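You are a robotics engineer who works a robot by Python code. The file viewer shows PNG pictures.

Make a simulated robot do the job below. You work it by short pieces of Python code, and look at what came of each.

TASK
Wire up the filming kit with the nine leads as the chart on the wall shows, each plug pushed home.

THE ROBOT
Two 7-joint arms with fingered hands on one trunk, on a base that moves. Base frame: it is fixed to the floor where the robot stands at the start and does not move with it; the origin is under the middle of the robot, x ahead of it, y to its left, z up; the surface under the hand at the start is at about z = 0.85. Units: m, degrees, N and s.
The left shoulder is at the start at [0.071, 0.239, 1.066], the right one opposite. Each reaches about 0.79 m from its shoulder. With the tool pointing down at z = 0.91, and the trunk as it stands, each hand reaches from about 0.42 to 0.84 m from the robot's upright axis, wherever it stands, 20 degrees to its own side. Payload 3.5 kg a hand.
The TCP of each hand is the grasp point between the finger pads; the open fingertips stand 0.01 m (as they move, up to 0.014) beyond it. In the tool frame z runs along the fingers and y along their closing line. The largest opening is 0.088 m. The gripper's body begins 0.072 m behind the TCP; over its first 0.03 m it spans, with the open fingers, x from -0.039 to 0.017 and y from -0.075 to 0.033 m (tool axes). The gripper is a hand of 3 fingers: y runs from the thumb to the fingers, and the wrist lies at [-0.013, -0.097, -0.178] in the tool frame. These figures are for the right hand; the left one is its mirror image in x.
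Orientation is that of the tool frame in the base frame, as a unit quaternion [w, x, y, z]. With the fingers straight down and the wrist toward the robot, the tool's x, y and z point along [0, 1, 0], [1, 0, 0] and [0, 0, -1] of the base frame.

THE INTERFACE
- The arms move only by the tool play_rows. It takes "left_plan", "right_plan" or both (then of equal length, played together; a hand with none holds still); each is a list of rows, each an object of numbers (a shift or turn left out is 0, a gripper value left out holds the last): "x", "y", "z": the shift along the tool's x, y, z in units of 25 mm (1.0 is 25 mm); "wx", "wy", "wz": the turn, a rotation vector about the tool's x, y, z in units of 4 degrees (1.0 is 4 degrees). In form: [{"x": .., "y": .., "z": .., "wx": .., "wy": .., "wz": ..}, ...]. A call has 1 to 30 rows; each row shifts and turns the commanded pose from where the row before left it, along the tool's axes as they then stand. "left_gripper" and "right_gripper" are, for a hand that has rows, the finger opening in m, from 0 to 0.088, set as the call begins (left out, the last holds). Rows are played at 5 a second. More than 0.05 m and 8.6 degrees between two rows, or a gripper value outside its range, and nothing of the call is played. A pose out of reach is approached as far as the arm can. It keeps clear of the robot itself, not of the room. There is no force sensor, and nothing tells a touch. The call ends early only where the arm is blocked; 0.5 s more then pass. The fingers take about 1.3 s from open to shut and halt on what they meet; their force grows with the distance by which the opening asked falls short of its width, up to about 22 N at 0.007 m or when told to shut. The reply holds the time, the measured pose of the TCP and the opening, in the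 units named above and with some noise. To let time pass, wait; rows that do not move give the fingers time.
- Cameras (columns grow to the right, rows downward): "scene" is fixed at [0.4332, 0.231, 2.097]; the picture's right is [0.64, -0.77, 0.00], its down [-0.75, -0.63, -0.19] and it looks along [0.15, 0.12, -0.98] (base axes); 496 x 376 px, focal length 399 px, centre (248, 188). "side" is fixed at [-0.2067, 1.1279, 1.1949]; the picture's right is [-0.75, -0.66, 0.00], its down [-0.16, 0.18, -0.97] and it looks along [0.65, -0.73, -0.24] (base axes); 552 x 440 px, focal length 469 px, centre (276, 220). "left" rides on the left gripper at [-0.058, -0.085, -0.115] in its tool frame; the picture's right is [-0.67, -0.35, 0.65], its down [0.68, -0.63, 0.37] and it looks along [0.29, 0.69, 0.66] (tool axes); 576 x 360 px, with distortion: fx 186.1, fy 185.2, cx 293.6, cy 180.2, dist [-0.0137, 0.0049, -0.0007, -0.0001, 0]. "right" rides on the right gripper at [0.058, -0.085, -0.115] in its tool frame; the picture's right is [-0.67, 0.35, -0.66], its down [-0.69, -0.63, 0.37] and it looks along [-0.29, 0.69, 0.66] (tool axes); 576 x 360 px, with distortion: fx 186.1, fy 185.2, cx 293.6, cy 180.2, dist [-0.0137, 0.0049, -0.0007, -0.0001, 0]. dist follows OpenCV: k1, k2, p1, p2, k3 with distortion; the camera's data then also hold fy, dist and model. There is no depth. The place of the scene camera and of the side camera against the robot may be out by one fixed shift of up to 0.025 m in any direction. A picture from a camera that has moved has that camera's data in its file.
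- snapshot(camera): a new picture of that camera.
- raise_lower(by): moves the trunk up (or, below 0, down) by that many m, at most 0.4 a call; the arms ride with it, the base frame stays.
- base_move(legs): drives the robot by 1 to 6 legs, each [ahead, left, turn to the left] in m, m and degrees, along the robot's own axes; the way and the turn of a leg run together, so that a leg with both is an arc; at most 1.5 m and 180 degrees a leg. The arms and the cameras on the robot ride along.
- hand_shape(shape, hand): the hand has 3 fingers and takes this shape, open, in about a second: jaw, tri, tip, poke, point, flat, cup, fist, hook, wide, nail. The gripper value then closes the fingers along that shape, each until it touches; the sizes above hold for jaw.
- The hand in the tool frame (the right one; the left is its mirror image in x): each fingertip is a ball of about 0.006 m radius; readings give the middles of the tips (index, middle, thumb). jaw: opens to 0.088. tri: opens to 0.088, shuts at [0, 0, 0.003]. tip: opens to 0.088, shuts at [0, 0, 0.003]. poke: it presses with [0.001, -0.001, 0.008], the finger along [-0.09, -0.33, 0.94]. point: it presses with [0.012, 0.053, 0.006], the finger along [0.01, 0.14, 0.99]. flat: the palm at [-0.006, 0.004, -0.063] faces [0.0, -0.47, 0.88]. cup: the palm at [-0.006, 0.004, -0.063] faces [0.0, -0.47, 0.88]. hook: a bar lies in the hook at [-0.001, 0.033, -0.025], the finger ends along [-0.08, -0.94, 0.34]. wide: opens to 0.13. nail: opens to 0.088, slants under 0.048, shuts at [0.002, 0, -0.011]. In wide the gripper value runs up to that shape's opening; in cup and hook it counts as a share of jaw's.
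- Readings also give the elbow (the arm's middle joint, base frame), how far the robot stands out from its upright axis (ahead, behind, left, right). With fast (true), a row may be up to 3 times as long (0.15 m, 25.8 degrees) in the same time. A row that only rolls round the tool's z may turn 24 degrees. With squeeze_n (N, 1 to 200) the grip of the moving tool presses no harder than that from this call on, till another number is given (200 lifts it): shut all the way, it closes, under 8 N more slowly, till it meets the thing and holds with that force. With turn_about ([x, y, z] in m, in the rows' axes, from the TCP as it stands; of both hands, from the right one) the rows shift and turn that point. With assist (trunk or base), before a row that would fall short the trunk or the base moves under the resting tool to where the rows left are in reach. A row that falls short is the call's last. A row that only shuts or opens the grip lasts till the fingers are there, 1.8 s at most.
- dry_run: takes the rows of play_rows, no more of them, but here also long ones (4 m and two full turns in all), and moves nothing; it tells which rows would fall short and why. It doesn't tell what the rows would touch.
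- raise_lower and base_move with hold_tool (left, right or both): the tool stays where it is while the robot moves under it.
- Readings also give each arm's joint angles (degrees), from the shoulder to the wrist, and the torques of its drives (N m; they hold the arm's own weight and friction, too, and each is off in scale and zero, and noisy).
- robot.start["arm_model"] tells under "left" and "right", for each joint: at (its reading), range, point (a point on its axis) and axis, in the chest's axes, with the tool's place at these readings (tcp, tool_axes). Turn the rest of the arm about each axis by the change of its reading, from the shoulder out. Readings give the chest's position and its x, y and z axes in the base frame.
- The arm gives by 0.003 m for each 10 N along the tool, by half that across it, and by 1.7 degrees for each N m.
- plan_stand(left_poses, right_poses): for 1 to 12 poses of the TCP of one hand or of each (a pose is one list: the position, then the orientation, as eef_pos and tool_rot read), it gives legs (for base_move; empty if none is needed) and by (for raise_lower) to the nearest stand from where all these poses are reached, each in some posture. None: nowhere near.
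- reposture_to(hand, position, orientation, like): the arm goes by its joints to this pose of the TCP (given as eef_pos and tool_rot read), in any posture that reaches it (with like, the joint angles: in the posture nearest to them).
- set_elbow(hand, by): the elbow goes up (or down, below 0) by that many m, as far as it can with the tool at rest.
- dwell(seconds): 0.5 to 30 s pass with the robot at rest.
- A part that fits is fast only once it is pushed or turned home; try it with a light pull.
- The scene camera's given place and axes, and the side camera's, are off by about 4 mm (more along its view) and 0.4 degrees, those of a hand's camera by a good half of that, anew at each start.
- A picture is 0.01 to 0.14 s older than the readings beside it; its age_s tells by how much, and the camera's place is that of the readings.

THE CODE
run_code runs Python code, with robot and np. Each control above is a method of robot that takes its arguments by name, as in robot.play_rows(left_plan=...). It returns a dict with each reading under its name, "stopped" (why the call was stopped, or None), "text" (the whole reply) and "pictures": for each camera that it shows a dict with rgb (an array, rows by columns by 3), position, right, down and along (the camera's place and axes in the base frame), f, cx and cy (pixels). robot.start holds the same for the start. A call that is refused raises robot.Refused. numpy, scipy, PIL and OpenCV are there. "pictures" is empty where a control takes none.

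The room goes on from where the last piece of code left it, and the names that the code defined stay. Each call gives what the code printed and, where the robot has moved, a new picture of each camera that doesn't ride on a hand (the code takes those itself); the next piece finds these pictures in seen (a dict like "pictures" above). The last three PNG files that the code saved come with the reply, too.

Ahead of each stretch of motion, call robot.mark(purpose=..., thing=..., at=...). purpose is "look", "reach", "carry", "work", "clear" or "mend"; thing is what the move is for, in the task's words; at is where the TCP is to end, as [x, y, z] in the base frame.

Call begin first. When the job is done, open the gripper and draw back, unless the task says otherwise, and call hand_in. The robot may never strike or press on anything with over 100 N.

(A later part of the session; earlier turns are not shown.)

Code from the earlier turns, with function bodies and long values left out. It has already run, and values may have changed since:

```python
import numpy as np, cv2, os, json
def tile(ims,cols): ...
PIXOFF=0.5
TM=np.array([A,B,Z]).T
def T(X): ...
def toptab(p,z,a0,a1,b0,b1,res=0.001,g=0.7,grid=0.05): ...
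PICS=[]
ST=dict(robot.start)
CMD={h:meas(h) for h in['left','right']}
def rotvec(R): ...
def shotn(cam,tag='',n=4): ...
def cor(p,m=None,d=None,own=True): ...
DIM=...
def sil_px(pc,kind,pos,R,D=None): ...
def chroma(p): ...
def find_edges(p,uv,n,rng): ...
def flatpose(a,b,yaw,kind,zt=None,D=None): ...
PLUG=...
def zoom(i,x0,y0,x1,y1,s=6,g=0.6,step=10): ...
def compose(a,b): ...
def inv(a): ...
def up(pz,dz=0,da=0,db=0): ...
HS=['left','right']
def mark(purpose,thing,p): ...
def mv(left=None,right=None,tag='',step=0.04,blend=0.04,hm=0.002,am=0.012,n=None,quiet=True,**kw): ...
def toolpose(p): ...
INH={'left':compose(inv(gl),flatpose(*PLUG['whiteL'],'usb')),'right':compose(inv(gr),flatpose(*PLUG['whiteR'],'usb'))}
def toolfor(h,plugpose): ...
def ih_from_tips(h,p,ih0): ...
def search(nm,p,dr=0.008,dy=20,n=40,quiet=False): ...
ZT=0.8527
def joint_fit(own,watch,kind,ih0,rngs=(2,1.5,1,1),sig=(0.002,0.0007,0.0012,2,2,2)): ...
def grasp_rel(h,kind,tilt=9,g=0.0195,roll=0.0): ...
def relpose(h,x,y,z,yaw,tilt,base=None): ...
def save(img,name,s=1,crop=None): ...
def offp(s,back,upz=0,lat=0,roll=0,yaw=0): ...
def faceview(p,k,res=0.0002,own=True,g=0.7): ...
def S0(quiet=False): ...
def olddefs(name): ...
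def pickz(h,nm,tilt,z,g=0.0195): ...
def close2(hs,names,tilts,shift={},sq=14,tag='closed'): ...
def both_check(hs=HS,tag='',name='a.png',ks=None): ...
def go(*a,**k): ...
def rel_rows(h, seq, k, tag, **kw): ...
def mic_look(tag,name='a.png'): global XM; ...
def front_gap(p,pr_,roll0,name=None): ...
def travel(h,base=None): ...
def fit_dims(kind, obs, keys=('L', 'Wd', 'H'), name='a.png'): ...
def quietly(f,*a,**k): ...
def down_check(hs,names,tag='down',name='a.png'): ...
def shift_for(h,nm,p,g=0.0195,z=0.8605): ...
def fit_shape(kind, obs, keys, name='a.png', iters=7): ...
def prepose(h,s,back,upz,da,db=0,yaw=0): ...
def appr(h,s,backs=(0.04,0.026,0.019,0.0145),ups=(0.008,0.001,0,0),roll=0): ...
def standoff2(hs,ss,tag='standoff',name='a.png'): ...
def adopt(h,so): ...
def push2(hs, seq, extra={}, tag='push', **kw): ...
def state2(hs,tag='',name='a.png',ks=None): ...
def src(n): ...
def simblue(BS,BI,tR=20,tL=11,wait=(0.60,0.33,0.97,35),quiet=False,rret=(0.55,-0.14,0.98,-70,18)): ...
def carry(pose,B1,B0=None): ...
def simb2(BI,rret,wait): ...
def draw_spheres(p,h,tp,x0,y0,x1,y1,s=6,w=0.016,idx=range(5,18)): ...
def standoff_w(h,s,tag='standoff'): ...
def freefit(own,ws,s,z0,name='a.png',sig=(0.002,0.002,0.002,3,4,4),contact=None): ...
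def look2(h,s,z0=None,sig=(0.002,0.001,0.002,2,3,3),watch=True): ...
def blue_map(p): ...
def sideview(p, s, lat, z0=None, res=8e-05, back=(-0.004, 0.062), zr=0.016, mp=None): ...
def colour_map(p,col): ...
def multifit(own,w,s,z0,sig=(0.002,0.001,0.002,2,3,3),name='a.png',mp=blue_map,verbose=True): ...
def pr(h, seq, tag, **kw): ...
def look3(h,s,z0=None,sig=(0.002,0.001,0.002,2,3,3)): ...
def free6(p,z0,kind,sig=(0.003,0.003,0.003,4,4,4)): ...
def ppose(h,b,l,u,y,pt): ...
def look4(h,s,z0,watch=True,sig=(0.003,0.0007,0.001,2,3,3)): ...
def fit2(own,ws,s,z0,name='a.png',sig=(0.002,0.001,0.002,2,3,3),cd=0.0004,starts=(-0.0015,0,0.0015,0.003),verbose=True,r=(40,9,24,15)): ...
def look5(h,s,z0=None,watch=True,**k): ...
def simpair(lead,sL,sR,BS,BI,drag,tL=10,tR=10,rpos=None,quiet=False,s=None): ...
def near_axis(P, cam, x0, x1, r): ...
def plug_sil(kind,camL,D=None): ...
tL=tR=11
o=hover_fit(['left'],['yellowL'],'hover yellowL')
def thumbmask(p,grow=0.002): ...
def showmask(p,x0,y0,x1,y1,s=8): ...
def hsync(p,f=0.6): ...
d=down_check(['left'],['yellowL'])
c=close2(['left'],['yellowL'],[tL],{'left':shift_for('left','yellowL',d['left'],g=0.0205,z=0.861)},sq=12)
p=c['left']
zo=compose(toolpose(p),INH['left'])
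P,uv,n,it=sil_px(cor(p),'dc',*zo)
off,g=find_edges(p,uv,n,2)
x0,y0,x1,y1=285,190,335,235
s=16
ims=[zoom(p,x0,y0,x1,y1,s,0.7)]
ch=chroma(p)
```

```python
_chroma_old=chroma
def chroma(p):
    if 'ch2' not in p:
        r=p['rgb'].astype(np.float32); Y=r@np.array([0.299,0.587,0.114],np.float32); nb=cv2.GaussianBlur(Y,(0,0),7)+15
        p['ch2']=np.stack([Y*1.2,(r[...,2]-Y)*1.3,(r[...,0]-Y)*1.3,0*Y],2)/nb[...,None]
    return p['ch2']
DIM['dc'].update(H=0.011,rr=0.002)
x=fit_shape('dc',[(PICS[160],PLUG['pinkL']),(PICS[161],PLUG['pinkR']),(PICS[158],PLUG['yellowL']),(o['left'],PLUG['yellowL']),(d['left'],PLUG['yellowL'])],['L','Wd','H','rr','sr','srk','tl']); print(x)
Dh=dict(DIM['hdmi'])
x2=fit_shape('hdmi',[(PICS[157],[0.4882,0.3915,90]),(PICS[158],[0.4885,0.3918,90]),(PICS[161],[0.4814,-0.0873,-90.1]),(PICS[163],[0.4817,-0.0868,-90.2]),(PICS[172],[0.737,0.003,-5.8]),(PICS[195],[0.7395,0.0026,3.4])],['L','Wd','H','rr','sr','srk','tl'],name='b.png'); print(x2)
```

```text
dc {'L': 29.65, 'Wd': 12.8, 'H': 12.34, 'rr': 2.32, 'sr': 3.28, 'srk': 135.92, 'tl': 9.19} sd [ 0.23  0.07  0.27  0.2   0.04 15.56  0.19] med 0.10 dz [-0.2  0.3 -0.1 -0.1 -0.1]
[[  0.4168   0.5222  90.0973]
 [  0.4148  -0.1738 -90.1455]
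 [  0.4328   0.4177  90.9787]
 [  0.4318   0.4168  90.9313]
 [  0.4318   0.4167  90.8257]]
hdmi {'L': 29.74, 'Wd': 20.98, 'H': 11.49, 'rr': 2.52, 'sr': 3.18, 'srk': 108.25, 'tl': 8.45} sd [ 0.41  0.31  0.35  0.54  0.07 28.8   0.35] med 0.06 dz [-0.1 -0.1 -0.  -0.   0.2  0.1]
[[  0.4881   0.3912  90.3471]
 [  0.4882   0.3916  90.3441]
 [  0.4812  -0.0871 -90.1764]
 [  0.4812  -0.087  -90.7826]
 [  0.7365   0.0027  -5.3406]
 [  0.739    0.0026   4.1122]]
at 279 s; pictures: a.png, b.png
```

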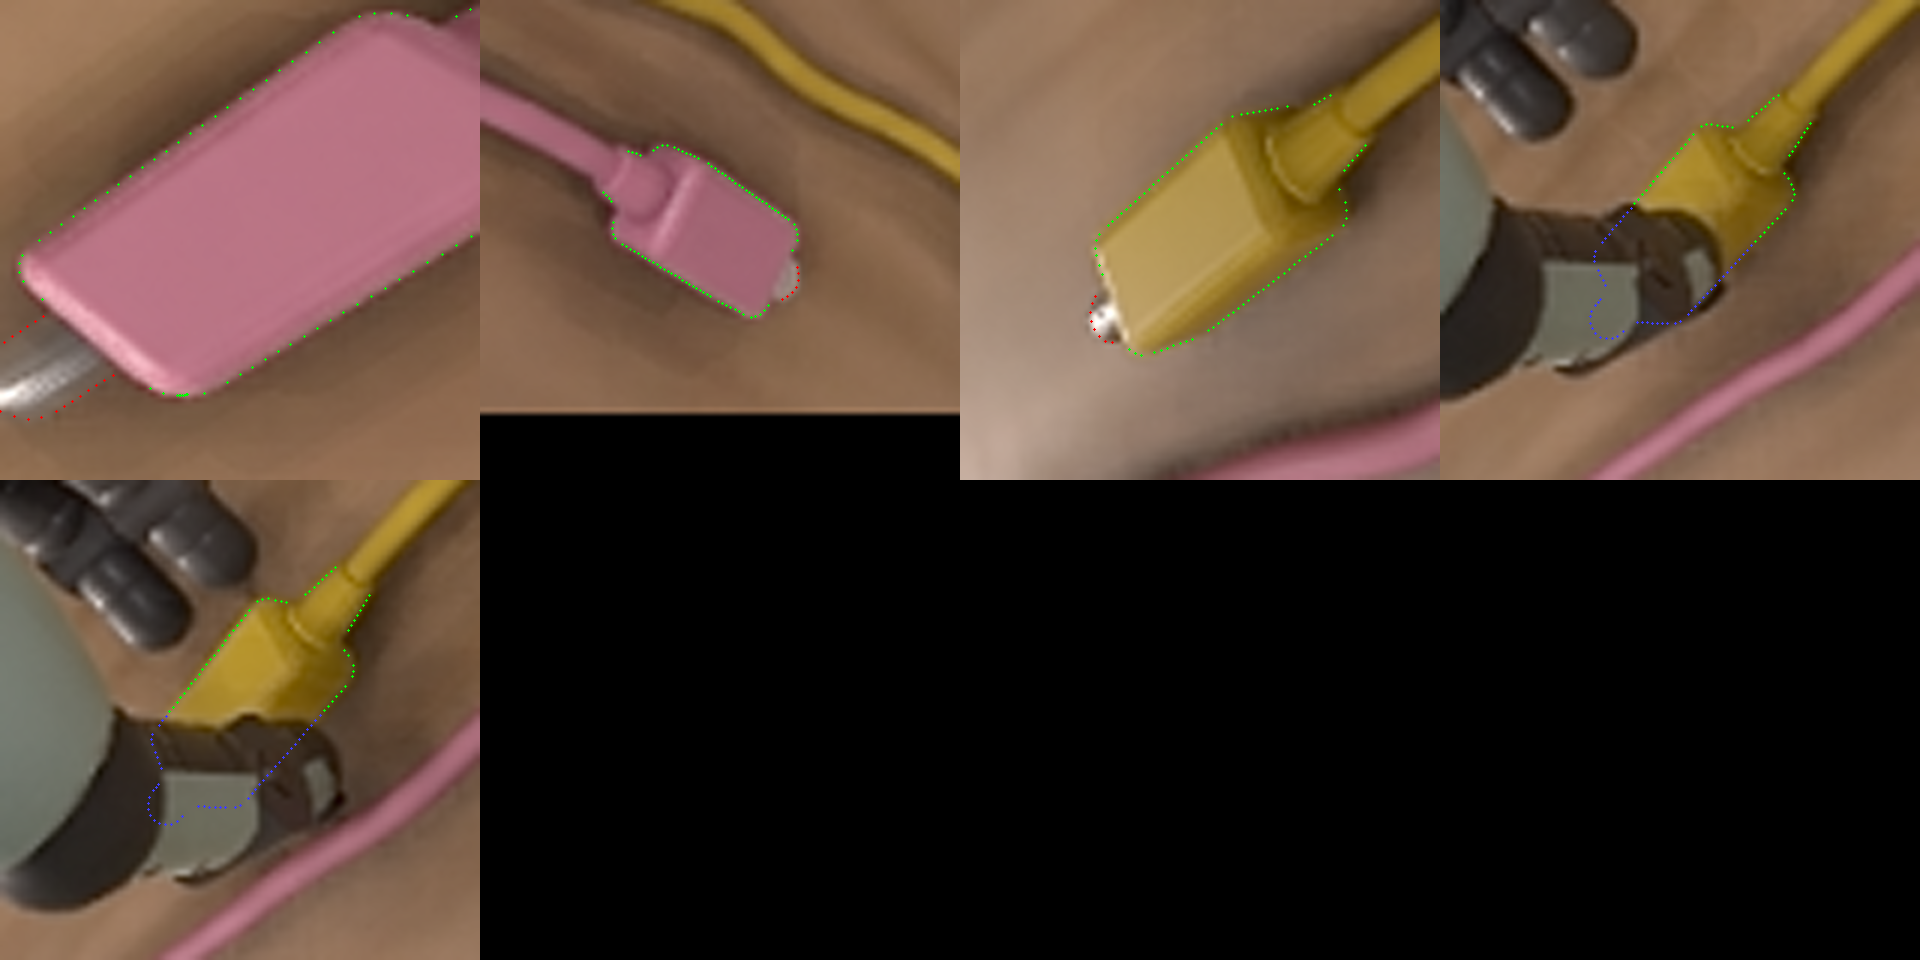

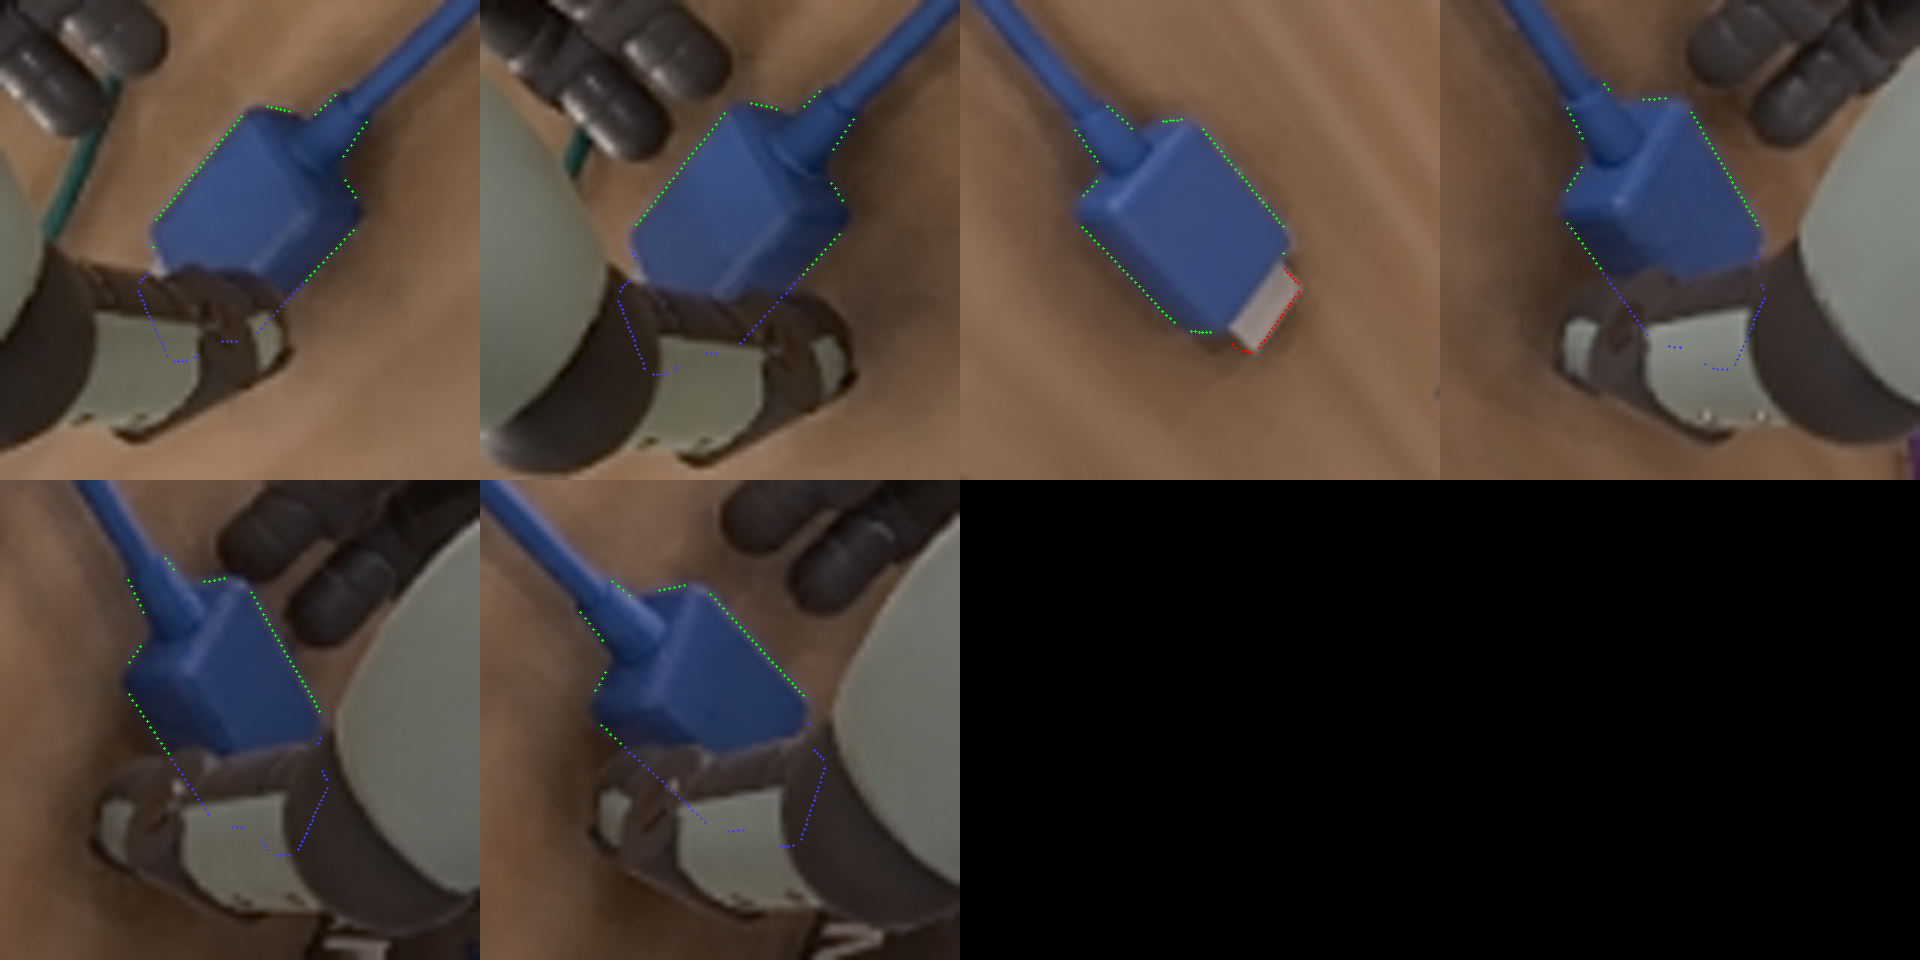

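```python
PLUG['pinkL']=list(x[0]); PLUG['pinkR']=list(x[1]); PLUG['yellowL']=list(x[4])
p=c['left']; i0=compose(inv(toolpose(p)),flatpose(*PLUG['yellowL'],'dc')); i0=(i0[0],inv(grasp_rel('left','dc',tL))[1])
ih,zo,zw,ms=joint_fit(p,[],'dc',ih_from_tips('left',p,i0),(3,2,1.5,1,1)); INH['left']=ih; print('z over table',(zo[0][2]-ZT)*1000,np.round(rotvec(TM.T@zo[1]),1))
gR=compose(flatpose(0.433,-0.078,-90,'dc'),grasp_rel('right','dc',tR,g=0.0205))
wl=[up(CMD['left'],0.022),up(CMD['left'],0.024,0.012,0.205)]
mark('carry','yellow lead: draw it left, away from the wall',wl[-1][0])
mv(wl,[up(gR,0.05)],'drag',step=0.028,blend=0.015,hm=-0.01,right_gripper=0.022)
o=both_check(HS,'dragged')
sc=shotn('scene','',4); save(toptab(sc,ZT+0.003,0.3,0.7,-0.37,0.73,0.001),'b.png')
```

```text
joint left in hand [ 0.0184 -0.0011  0.0057] rot [-0.2 -0.1  0.9] cams differ [0. 0. 0.] med 0.12 52 sd [0.43 0.54 0.64] [1.9 1.4 1.2] tips [[-23.2, -9.3, -2.0], [-10.0, -10.5, 0.9], [-18.4, 11.2, -0.3]]
z over table 6.8480469020184564 [-0.3 -0.1 90.4]
  drag left at [0.4462 0.6036 0.8849] err mm [ 0.6  1.4 -0.2] deg [-0.14 -0.02 -0.07] w 0.0067
  drag right at [ 0.4364 -0.0566  0.9105] err mm [ 1.9  0.4 -0.6] deg [0.01 0.43 0.05] w 0.0214
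 fix 244 left dragged {'mon': 15, 'lamp': 12} med 0.13 max 0.35 [ 0.6 -0.4 -1.1] [ 0.08  0.07 -0.06] sd 0.43
 tool minus cmd [ 2.31  2.67 -1.76] [-0.24 -0.07 -0.1 ]
 joint left in hand [ 0.0182 -0.0009  0.0056] rot [ 0.1 -1.4 -0.8] cams differ [0. 0. 0.] med 0.16 53 sd [0.46 0.56 0.67] [1.9 1.5 1.2] tips [[-24.5, -8.5, -0.6], [-9.6, -10.4, 1.1], [-18.3, 11.1, -0.8]]
 fix 245 right dragged {'mix': 1, 'cam': 16, 'rec': 7} med 0.09 max 0.59 [0.3 1.1 0. ] [ 0.03 -0.01 -0.03] sd 0.49
 tool minus cmd [ 2.    1.51 -0.33] [ 0.04  0.33 -0.05]
at 281 s; pictures: scene, side, a.png, b.png
```

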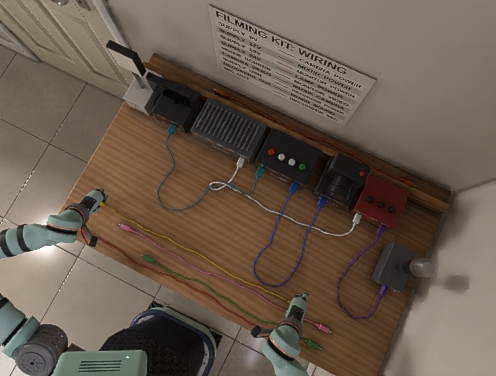

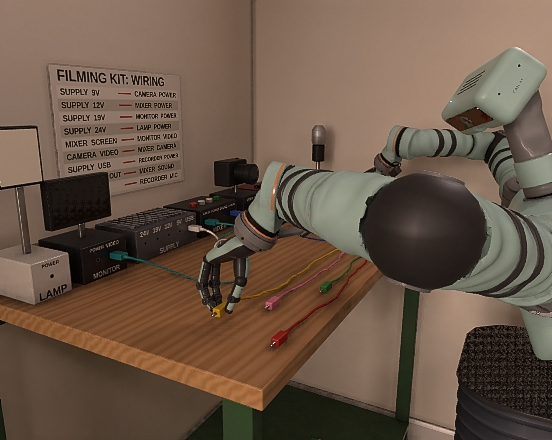

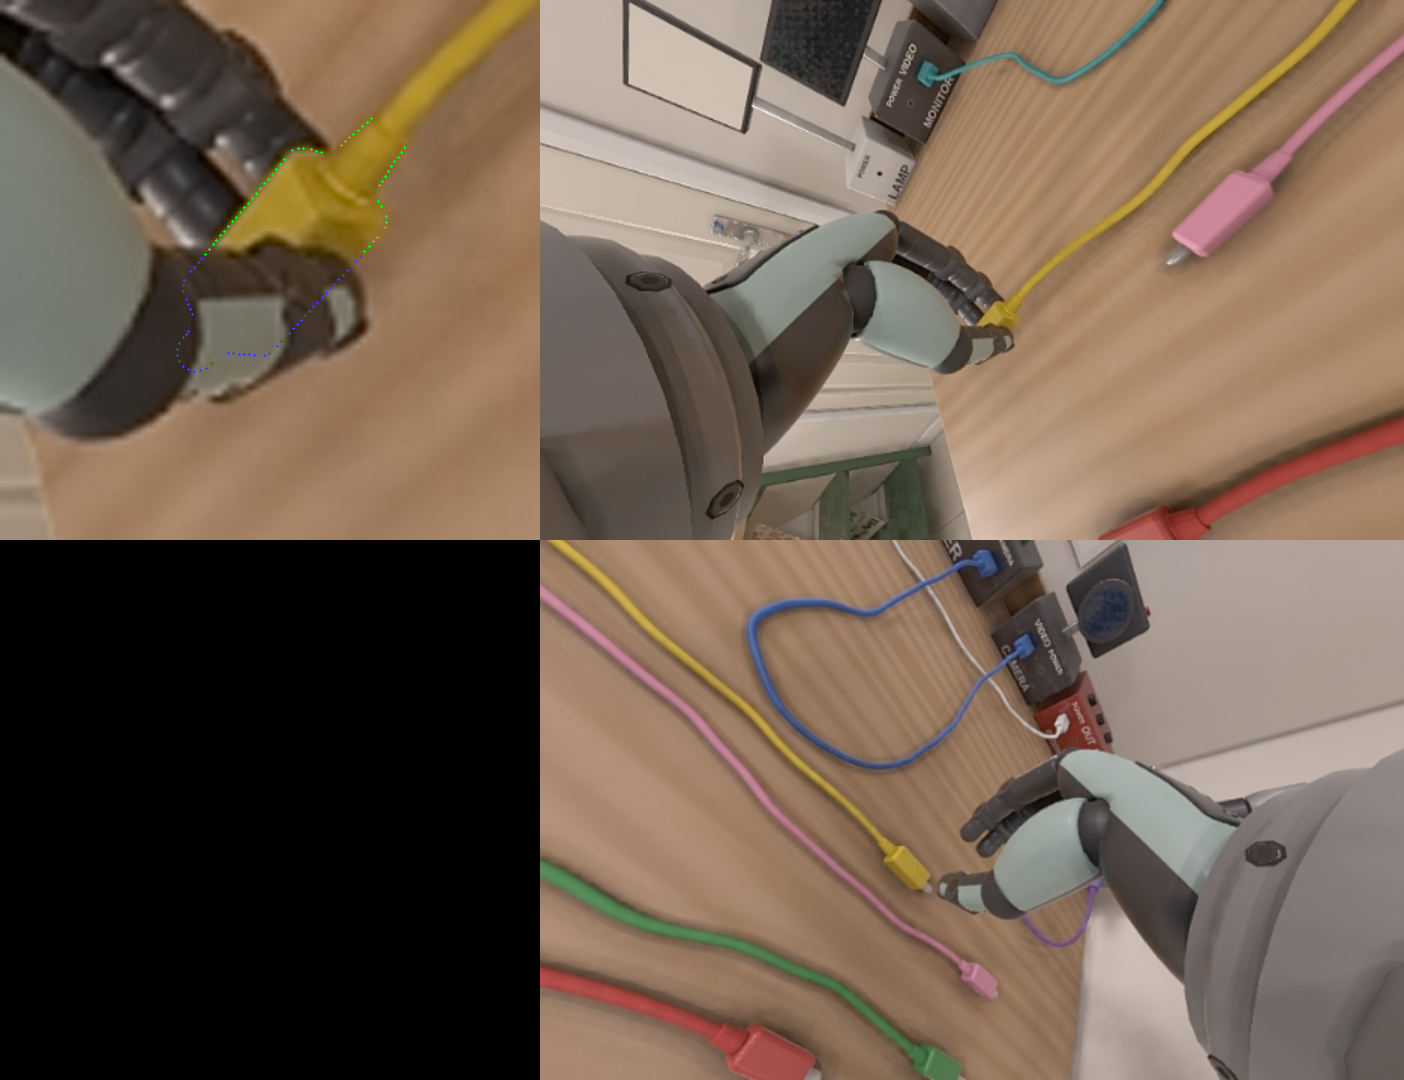

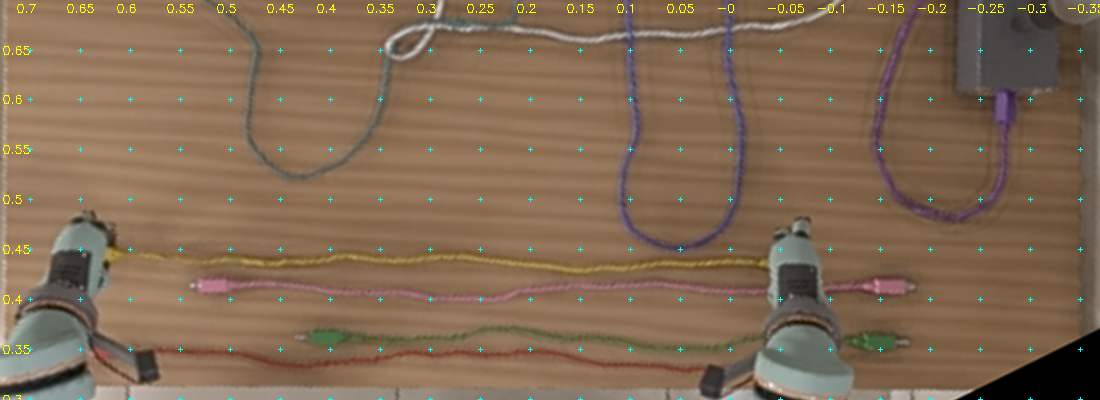

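```python
PLUG['yellowR']=[0.435,-0.072,-90]
search('yellowR',o['right'],0.008,6,20)
x=fit_shape('dc',[(PICS[160],PLUG['pinkL']),(PICS[161],PLUG['pinkR']),(PICS[158],PLUG['yellowL']),(d['left'],PLUG['yellowL']),(o['right'],PLUG['yellowR']),(o['left'],PLUG['pinkL']),(o['right'],PLUG['pinkR'])],['L','Wd','H','rr','sr','srk','tl'],name='b.png'); print(x)
PLUG['yellowR']=list(x[4])
hsync(o['right'],0.7)
g=pickz('right','yellowR',tR,0.8628,g=0.0205)
mark('reach','yellow lead, right plug',g[0])
mv(None,[up(g,0.016),g],'down',step=0.018,blend=0.012,hm=-0.01)
d=down_check(['right'],['yellowR']); print(T(shift_for('right','yellowR',d['right'],g=0.0205,z=0.8615))*1000)
```

```text
yellowR search [  0.435  -0.072 -90.   ] -> [  0.4378  -0.0709 -90.7121] 0.397
yellowR [  0.4378  -0.0709 -90.7121] -> [  0.4378  -0.0709 -90.7181] med 0.12 108
dc {'L': 29.67, 'Wd': 12.79, 'H': 12.56, 'rr': 2.4, 'sr': 3.25, 'srk': 134.05, 'tl': 9.11} sd [ 0.15  0.06  0.23  0.16  0.03 14.07  0.14] med 0.10 dz [-0.1  0.3 -0.2 -0.1  0.2 -0.3 -0. ]
[[  0.4167   0.5222  90.1024]
 [  0.4148  -0.1736 -90.1492]
 [  0.4328   0.4175  90.9915]
 [  0.4316   0.4166  91.0579]
 [  0.4376  -0.0708 -90.6853]
 [  0.4164   0.5222  90.1503]
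 [  0.4159  -0.1734 -89.8369]]
  down right at [ 0.4393 -0.0503  0.8617] err mm [-0.1 -0.5 -1.1] deg [-0.39 -0.23  0.23] w 0.0214
 fix 247 right down {'cam': 17, 'rec': 11} med 0.11 max 0.27 [-1.6  0.5  0.5] [-0.03 -0.05 -0.05] sd 0.46
 tool minus cmd [-0.25  0.43 -0.17] [-0.26 -0.21  0.09]
yellowR [  0.4376  -0.0708 -90.6853] -> [  0.4378  -0.0705 -90.7575] med 0.07 49
   right tips [[-24.7, 18.2, -0.3], [-12.0, 18.2, 1.9], [-20.4, -16.9, 1.4]] tcp z 0.8626
[-0.5697 -0.1203 -1.1305]
at 282 s; pictures: scene, side, b.png, a.png
```

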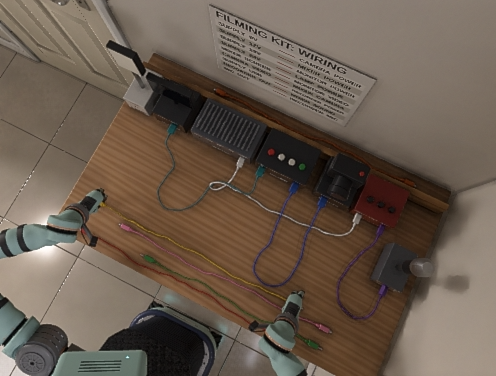

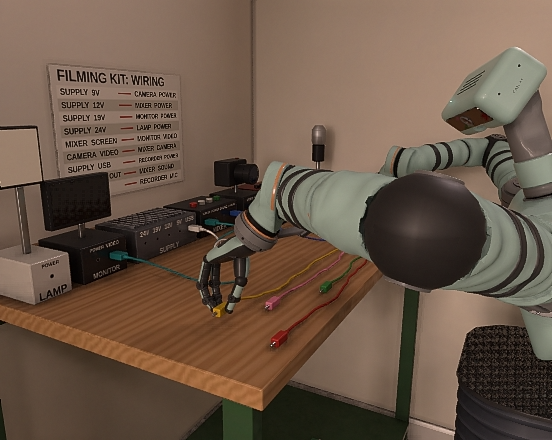

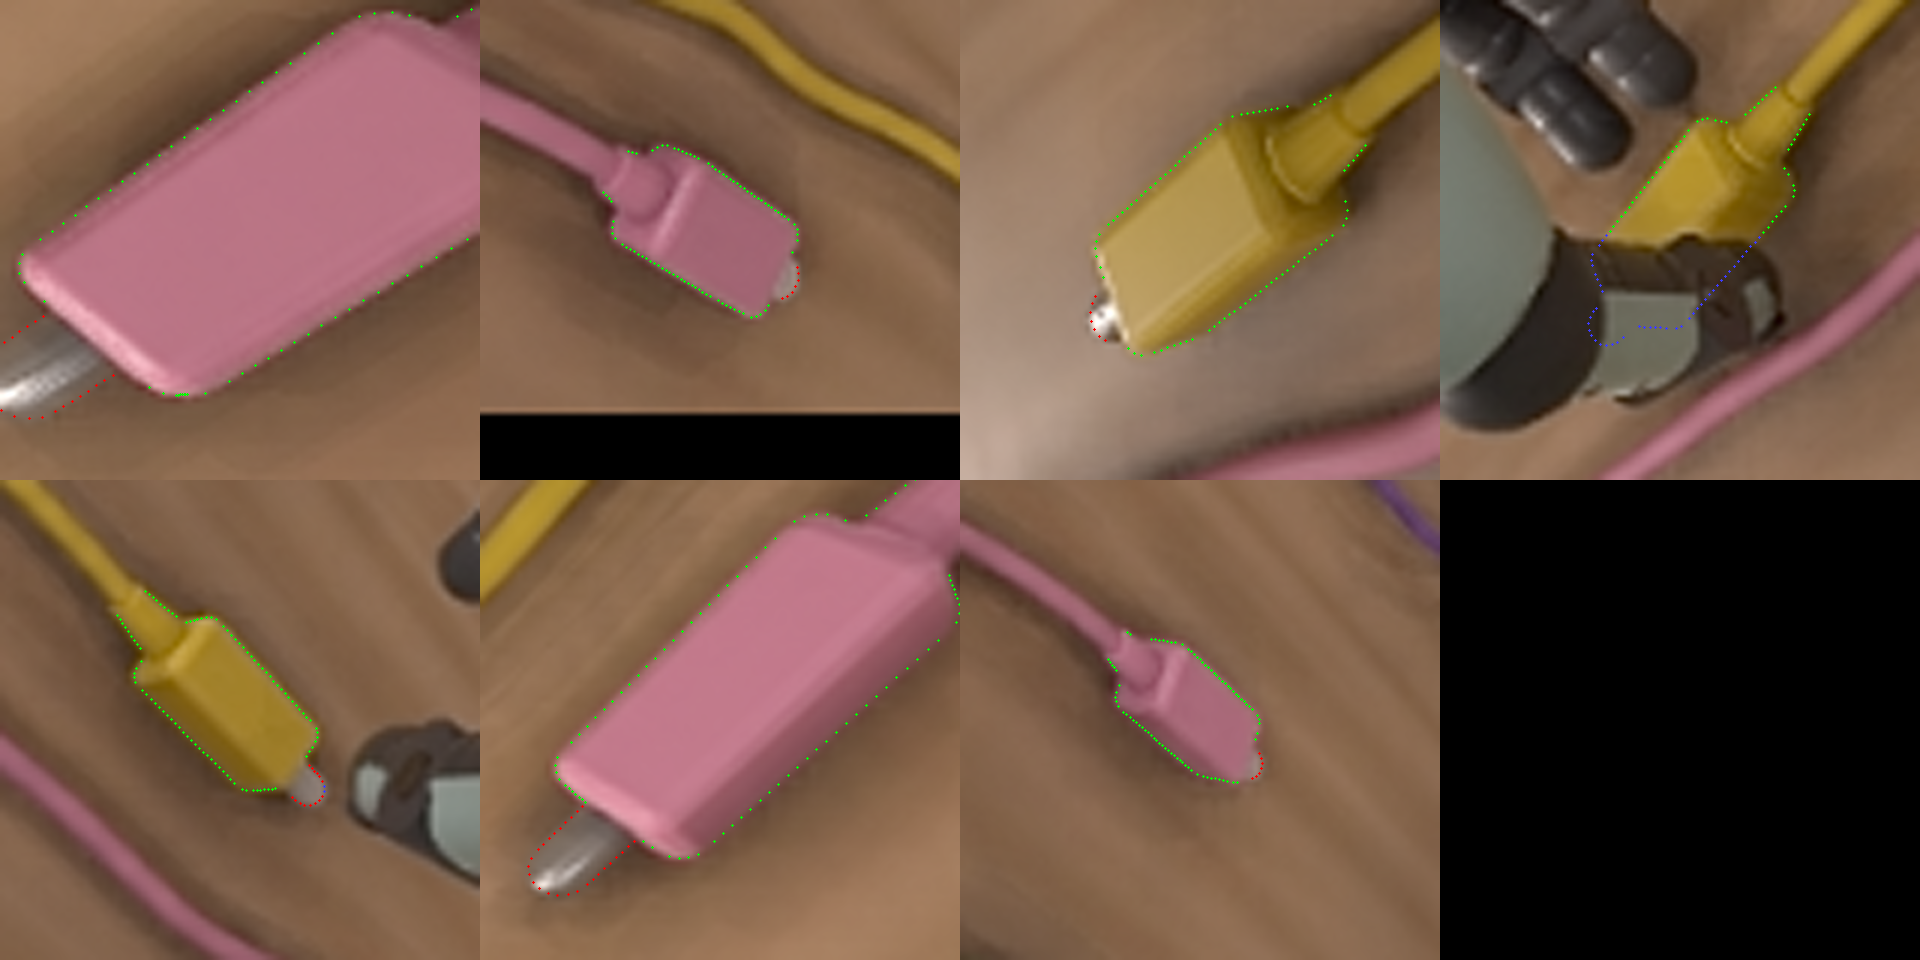

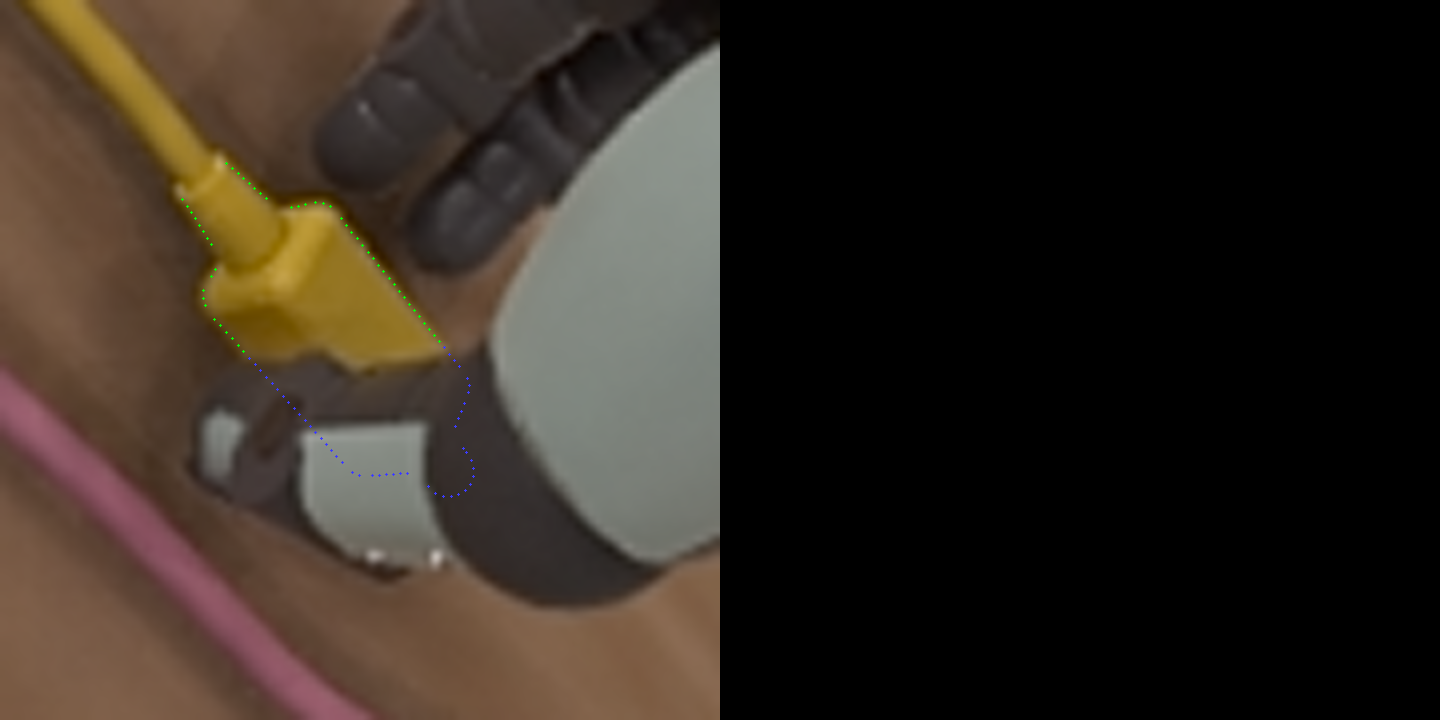

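```python
c=close2(['right'],['yellowR'],[tR],{'right':shift_for('right','yellowR',d['right'],g=0.0205,z=0.8615)},sq=12)
print(ST['right_fingertips'])
YI=(0.056,0.265,0); SS={'left':'sup 12V','right':'mix POWER'}
LL=relpose('left',0.555,0.305,0.975,68,11); LR=relpose('right',0.555,-0.305,0.975,-68,11)
s=S0(); s.move([up(CMD['left'],0.04),LL],[up(CMD['right'],0.05),LR],'lift'); s.go(*YI)
s.move([toolfor('left',offp(SS['left'],0.05,0.025))],[toolfor('right',offp(SS['right'],0.05,0.025))],'pre'); s.move([toolfor('left',offp(SS['left'],0.0))],[toolfor('right',offp(SS['right'],0.0))],'ins')
```

```text
close right at [ 0.4385 -0.0503  0.8603] err mm [-0.4 -0.4 -1.4] deg [-0.23 -0.25  0.23] w 0.0076
 joint right in hand [-0.0198 -0.0011  0.0067] rot [ 0.   1.4 -2.3] cams differ [0. 0. 0.] med 0.07 46 sd [0.44 0.55 0.65] [1.9 1.5 1.2] tips [[-24.0, 9.3, -1.8], [-12.3, 9.5, 1.8], [-19.4, -11.1, -0.1]]
  plug z over table 6.2, tool-cmd [-0.8 -0.1 -0. ]
[[0.0036, 0.0091, 0.0034], [-0.0086, 0.0088, 0.0024], [-0.0004, -0.0115, 0.0026]]
lift | arms apart 332
   l lim 19(j4) q4 114 sv 0.104 hand 62 idx3/table arm 131 flange/table q [140  99 -96 114 116 -80  44] el [0.14 0.77 1.1 ]
   r lim 16(j4) q4 114 sv 0.088 hand 40 idx3/table arm 66 elbow/rwall q [115  99 -67 114 117 -87  46] el [ 0.16 -0.23  1.08]
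base[ 0.056  0.265  0.    -0.076] | arms apart 332
   l lim 30(j1) q4 114 sv 0.107 hand 132 mid3/mon arm 111 shoulder/table q [140  99 -96 114 116 -80  44] el [0.29 0.76 1.1 ]
   r lim 30(j4) q4 114 sv 0.097 hand 106 mid3/lens arm 67 elbow/rwall q [115  99 -67 114 117 -87  46] el [ 0.3  -0.23  1.08]
pre | arms apart 98
   l lim 16(j5) q4 77 sv 0.082 hand 52 mid2/sup arm 96 flange/sup q [120  59 -82  77 148 -75 -32] el [0.46 0.63 1.07]
   r lim 27(j5) q4 80 sv 0.089 hand 56 mid2/mix arm 69 elbow/rwall q [107  58 -60  80 137 -85 -25] el [ 0.46 -0.11  1.02]
ins | arms apart 98
   l lim 13(j5) q4 60 sv 0.066 hand 2 mid3/sup arm 42 wrist/screen q [117  50 -81  60 151 -79 -39] el [0.48 0.59 1.05]
   r lim 27(j5) q4 64 sv 0.074 hand 6 mid2/mix arm 54 fa1/lens q [107  50 -60  64 137 -87 -34] el [ 0.48 -0.07  1.01]
at 284 s; pictures: scene, side, b.png
```

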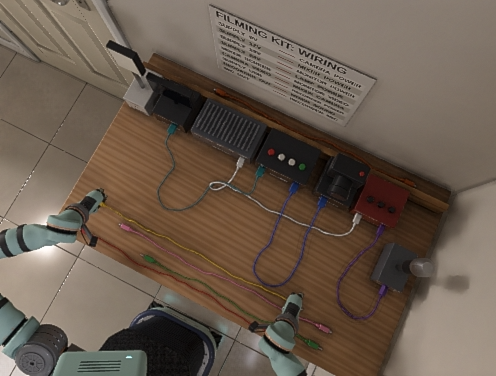

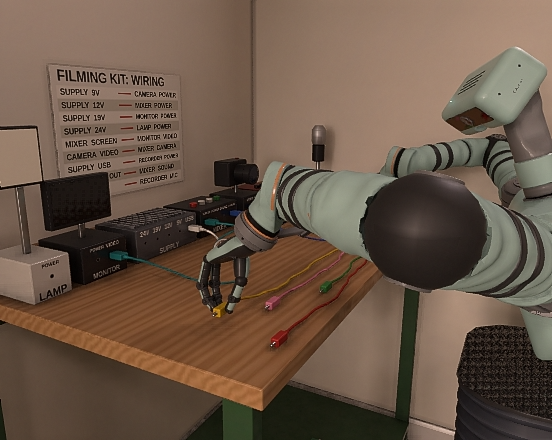

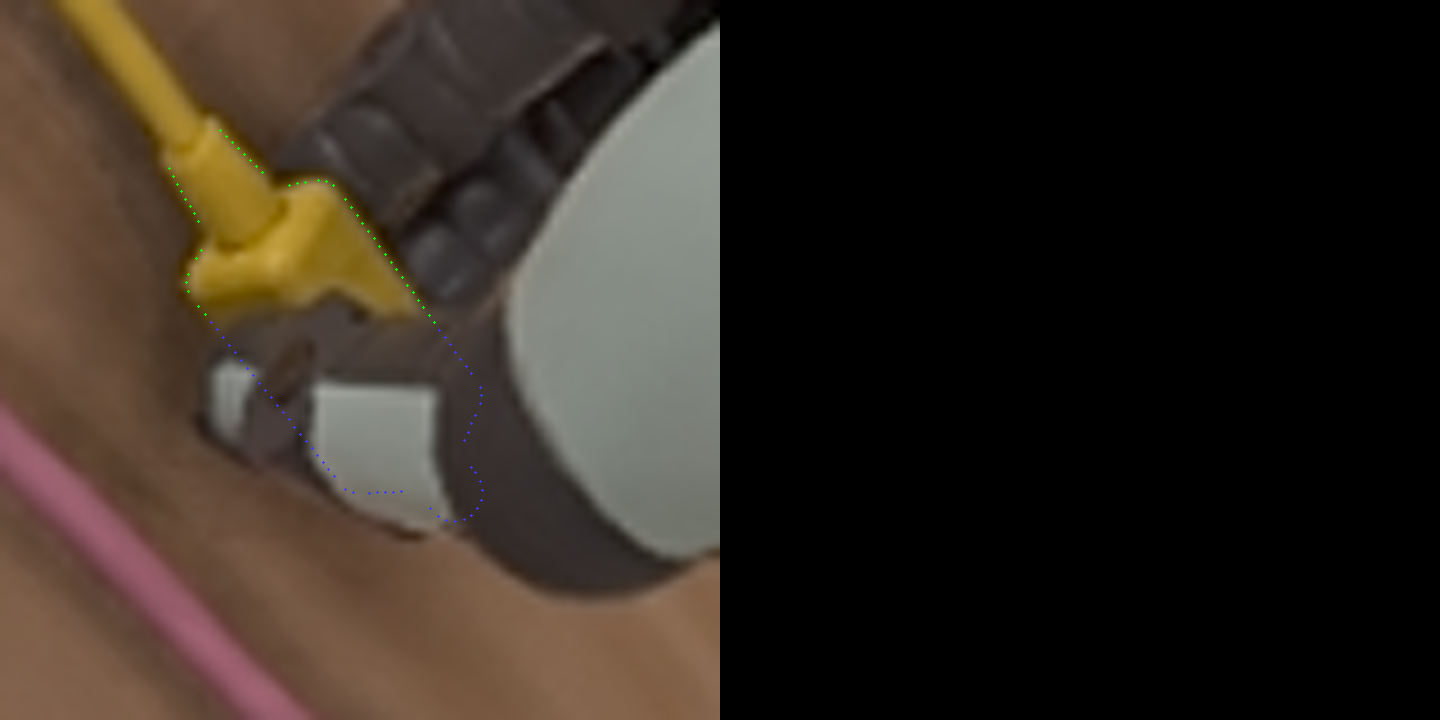

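```python
mark('carry','yellow lead to SUPPLY 12V and MIXER POWER',toolfor('left',offp(SS['left'],0.0))[0])
mv([up(CMD['left'],0.04,0,-0.004),LL],[up(CMD['right'],0.05,0,0.004),LR],'lift',hm=-0.01)
go(*YI)
o=both_check(HS,'stand')
for h in HS: hsync(o[h],1.0)
mv([toolfor('left',offp(SS['left'],0.05,0.025))],[toolfor('right',offp(SS['right'],0.05,0.025))],'pre')
o=both_check(HS,'pre'); save(np.vstack([faceview(o['left'],'sup',0.00015)[:,:1300],np.pad(faceview(o['right'],'mix',0.00015),((0,0),(0,400),(0,0)))[:,:1300]]),'b.png')
```

```text
lift left at [0.4629 0.5795 0.9752] err mm [1.7 2.4 0.2] deg [-0.42  0.09  0.03] w 0.0068
  lift right at [ 0.4638 -0.0338  0.9727] err mm [ 0.5 -1.  -2.3] deg [-0.07 -0.19 -0.05] w 0.0076
legs [[0.149, -0.006, -0.2]]
 fix 249 left stand {'sup': 23, 'mon': 10} med 0.07 max 0.22 [-0.6 -0.8 -0.2] [-0.07 -0.03  0.03] sd 0.33
 tool minus cmd [-0.95  0.14  0.37] [-0.13 -0.01 -0.1 ]
 joint left in hand [ 0.0181 -0.0007  0.006 ] rot [0.1 0.6 2. ] cams differ [0. 0. 0.] med 0.12 50 sd [0.46 0.55 0.66] [1.9 1.5 1.2] tips [[-23.0, -9.2, -1.8], [-9.7, -9.5, 1.3], [-18.8, 10.9, 0.9]]
 fix 250 right stand {'mix': 21, 'cam': 6} med 0.10 max 0.27 [-0.3 -1.8 -0.4] [-0.05  0.01  0.06] sd 0.37
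 tool minus cmd [ 0.8   0.71 -0.09] [-0.02  0.05  0.15]
 joint right in hand [-0.0198 -0.001   0.0064] rot [ 0.1 -0.4  0.5] cams differ [0. 0. 0.] med 0.1 46 sd [0.44 0.56 0.66] [1.9 1.5 1.2] tips [[-23.8, 9.4, -2.0], [-12.0, 9.4, 1.6], [-19.4, -11.1, -0.3]]
  pre left at [0.6973 0.355  0.9197] err mm [ 2.8 -0.1  0.3] deg [-0.17  0.15  0.1 ] w 0.0065
  pre right at [0.6919 0.1741 0.9195] err mm [-0.4  1.   0.7] deg [-0.01 -0.13 -0.13] w 0.0076
 fix 251 left pre {'sup': 6} med 0.03 max 0.10 [1.  2.  0.6] [ 0.02 -0.02  0.04] sd 0.46
 tool minus cmd [ 2.25  1.69 -0.84] [-0.16  0.   -0.09]
 joint left in hand [ 0.019  -0.0005  0.0053] rot [ 0.4 -1.3 -1.6] cams differ [0. 0. 0.] med 0.11 50 sd [0.43 0.54 0.64] [1.9 1.5 1.1] tips [[-23.5, -9.6, -2.1], [-10.0, -9.9, -0.2], [-18.4, 11.4, 0.7]]
 fix 252 right pre {'mix': 12} med 0.05 max 0.13 [-0.7 -0.7  0.7] [-0.04 -0.03  0.04] sd 0.31
 tool minus cmd [-0.08 -0.91 -0.39] [-0.05 -0.07 -0.11]
 joint right in hand [-0.0199 -0.001   0.0063] rot [-0.1  0.1  0. ] cams differ [0. 0. 0.] med 0.07 45 sd [0.48 0.57 0.67] [1.9 1.5 1.2] tips [[-23.9, 9.4, -2.1], [-12.2, 9.4, 1.4], [-19.5, -11.1, -0.5]]
at 293 s; pictures: scene, side, a.png, b.png
```

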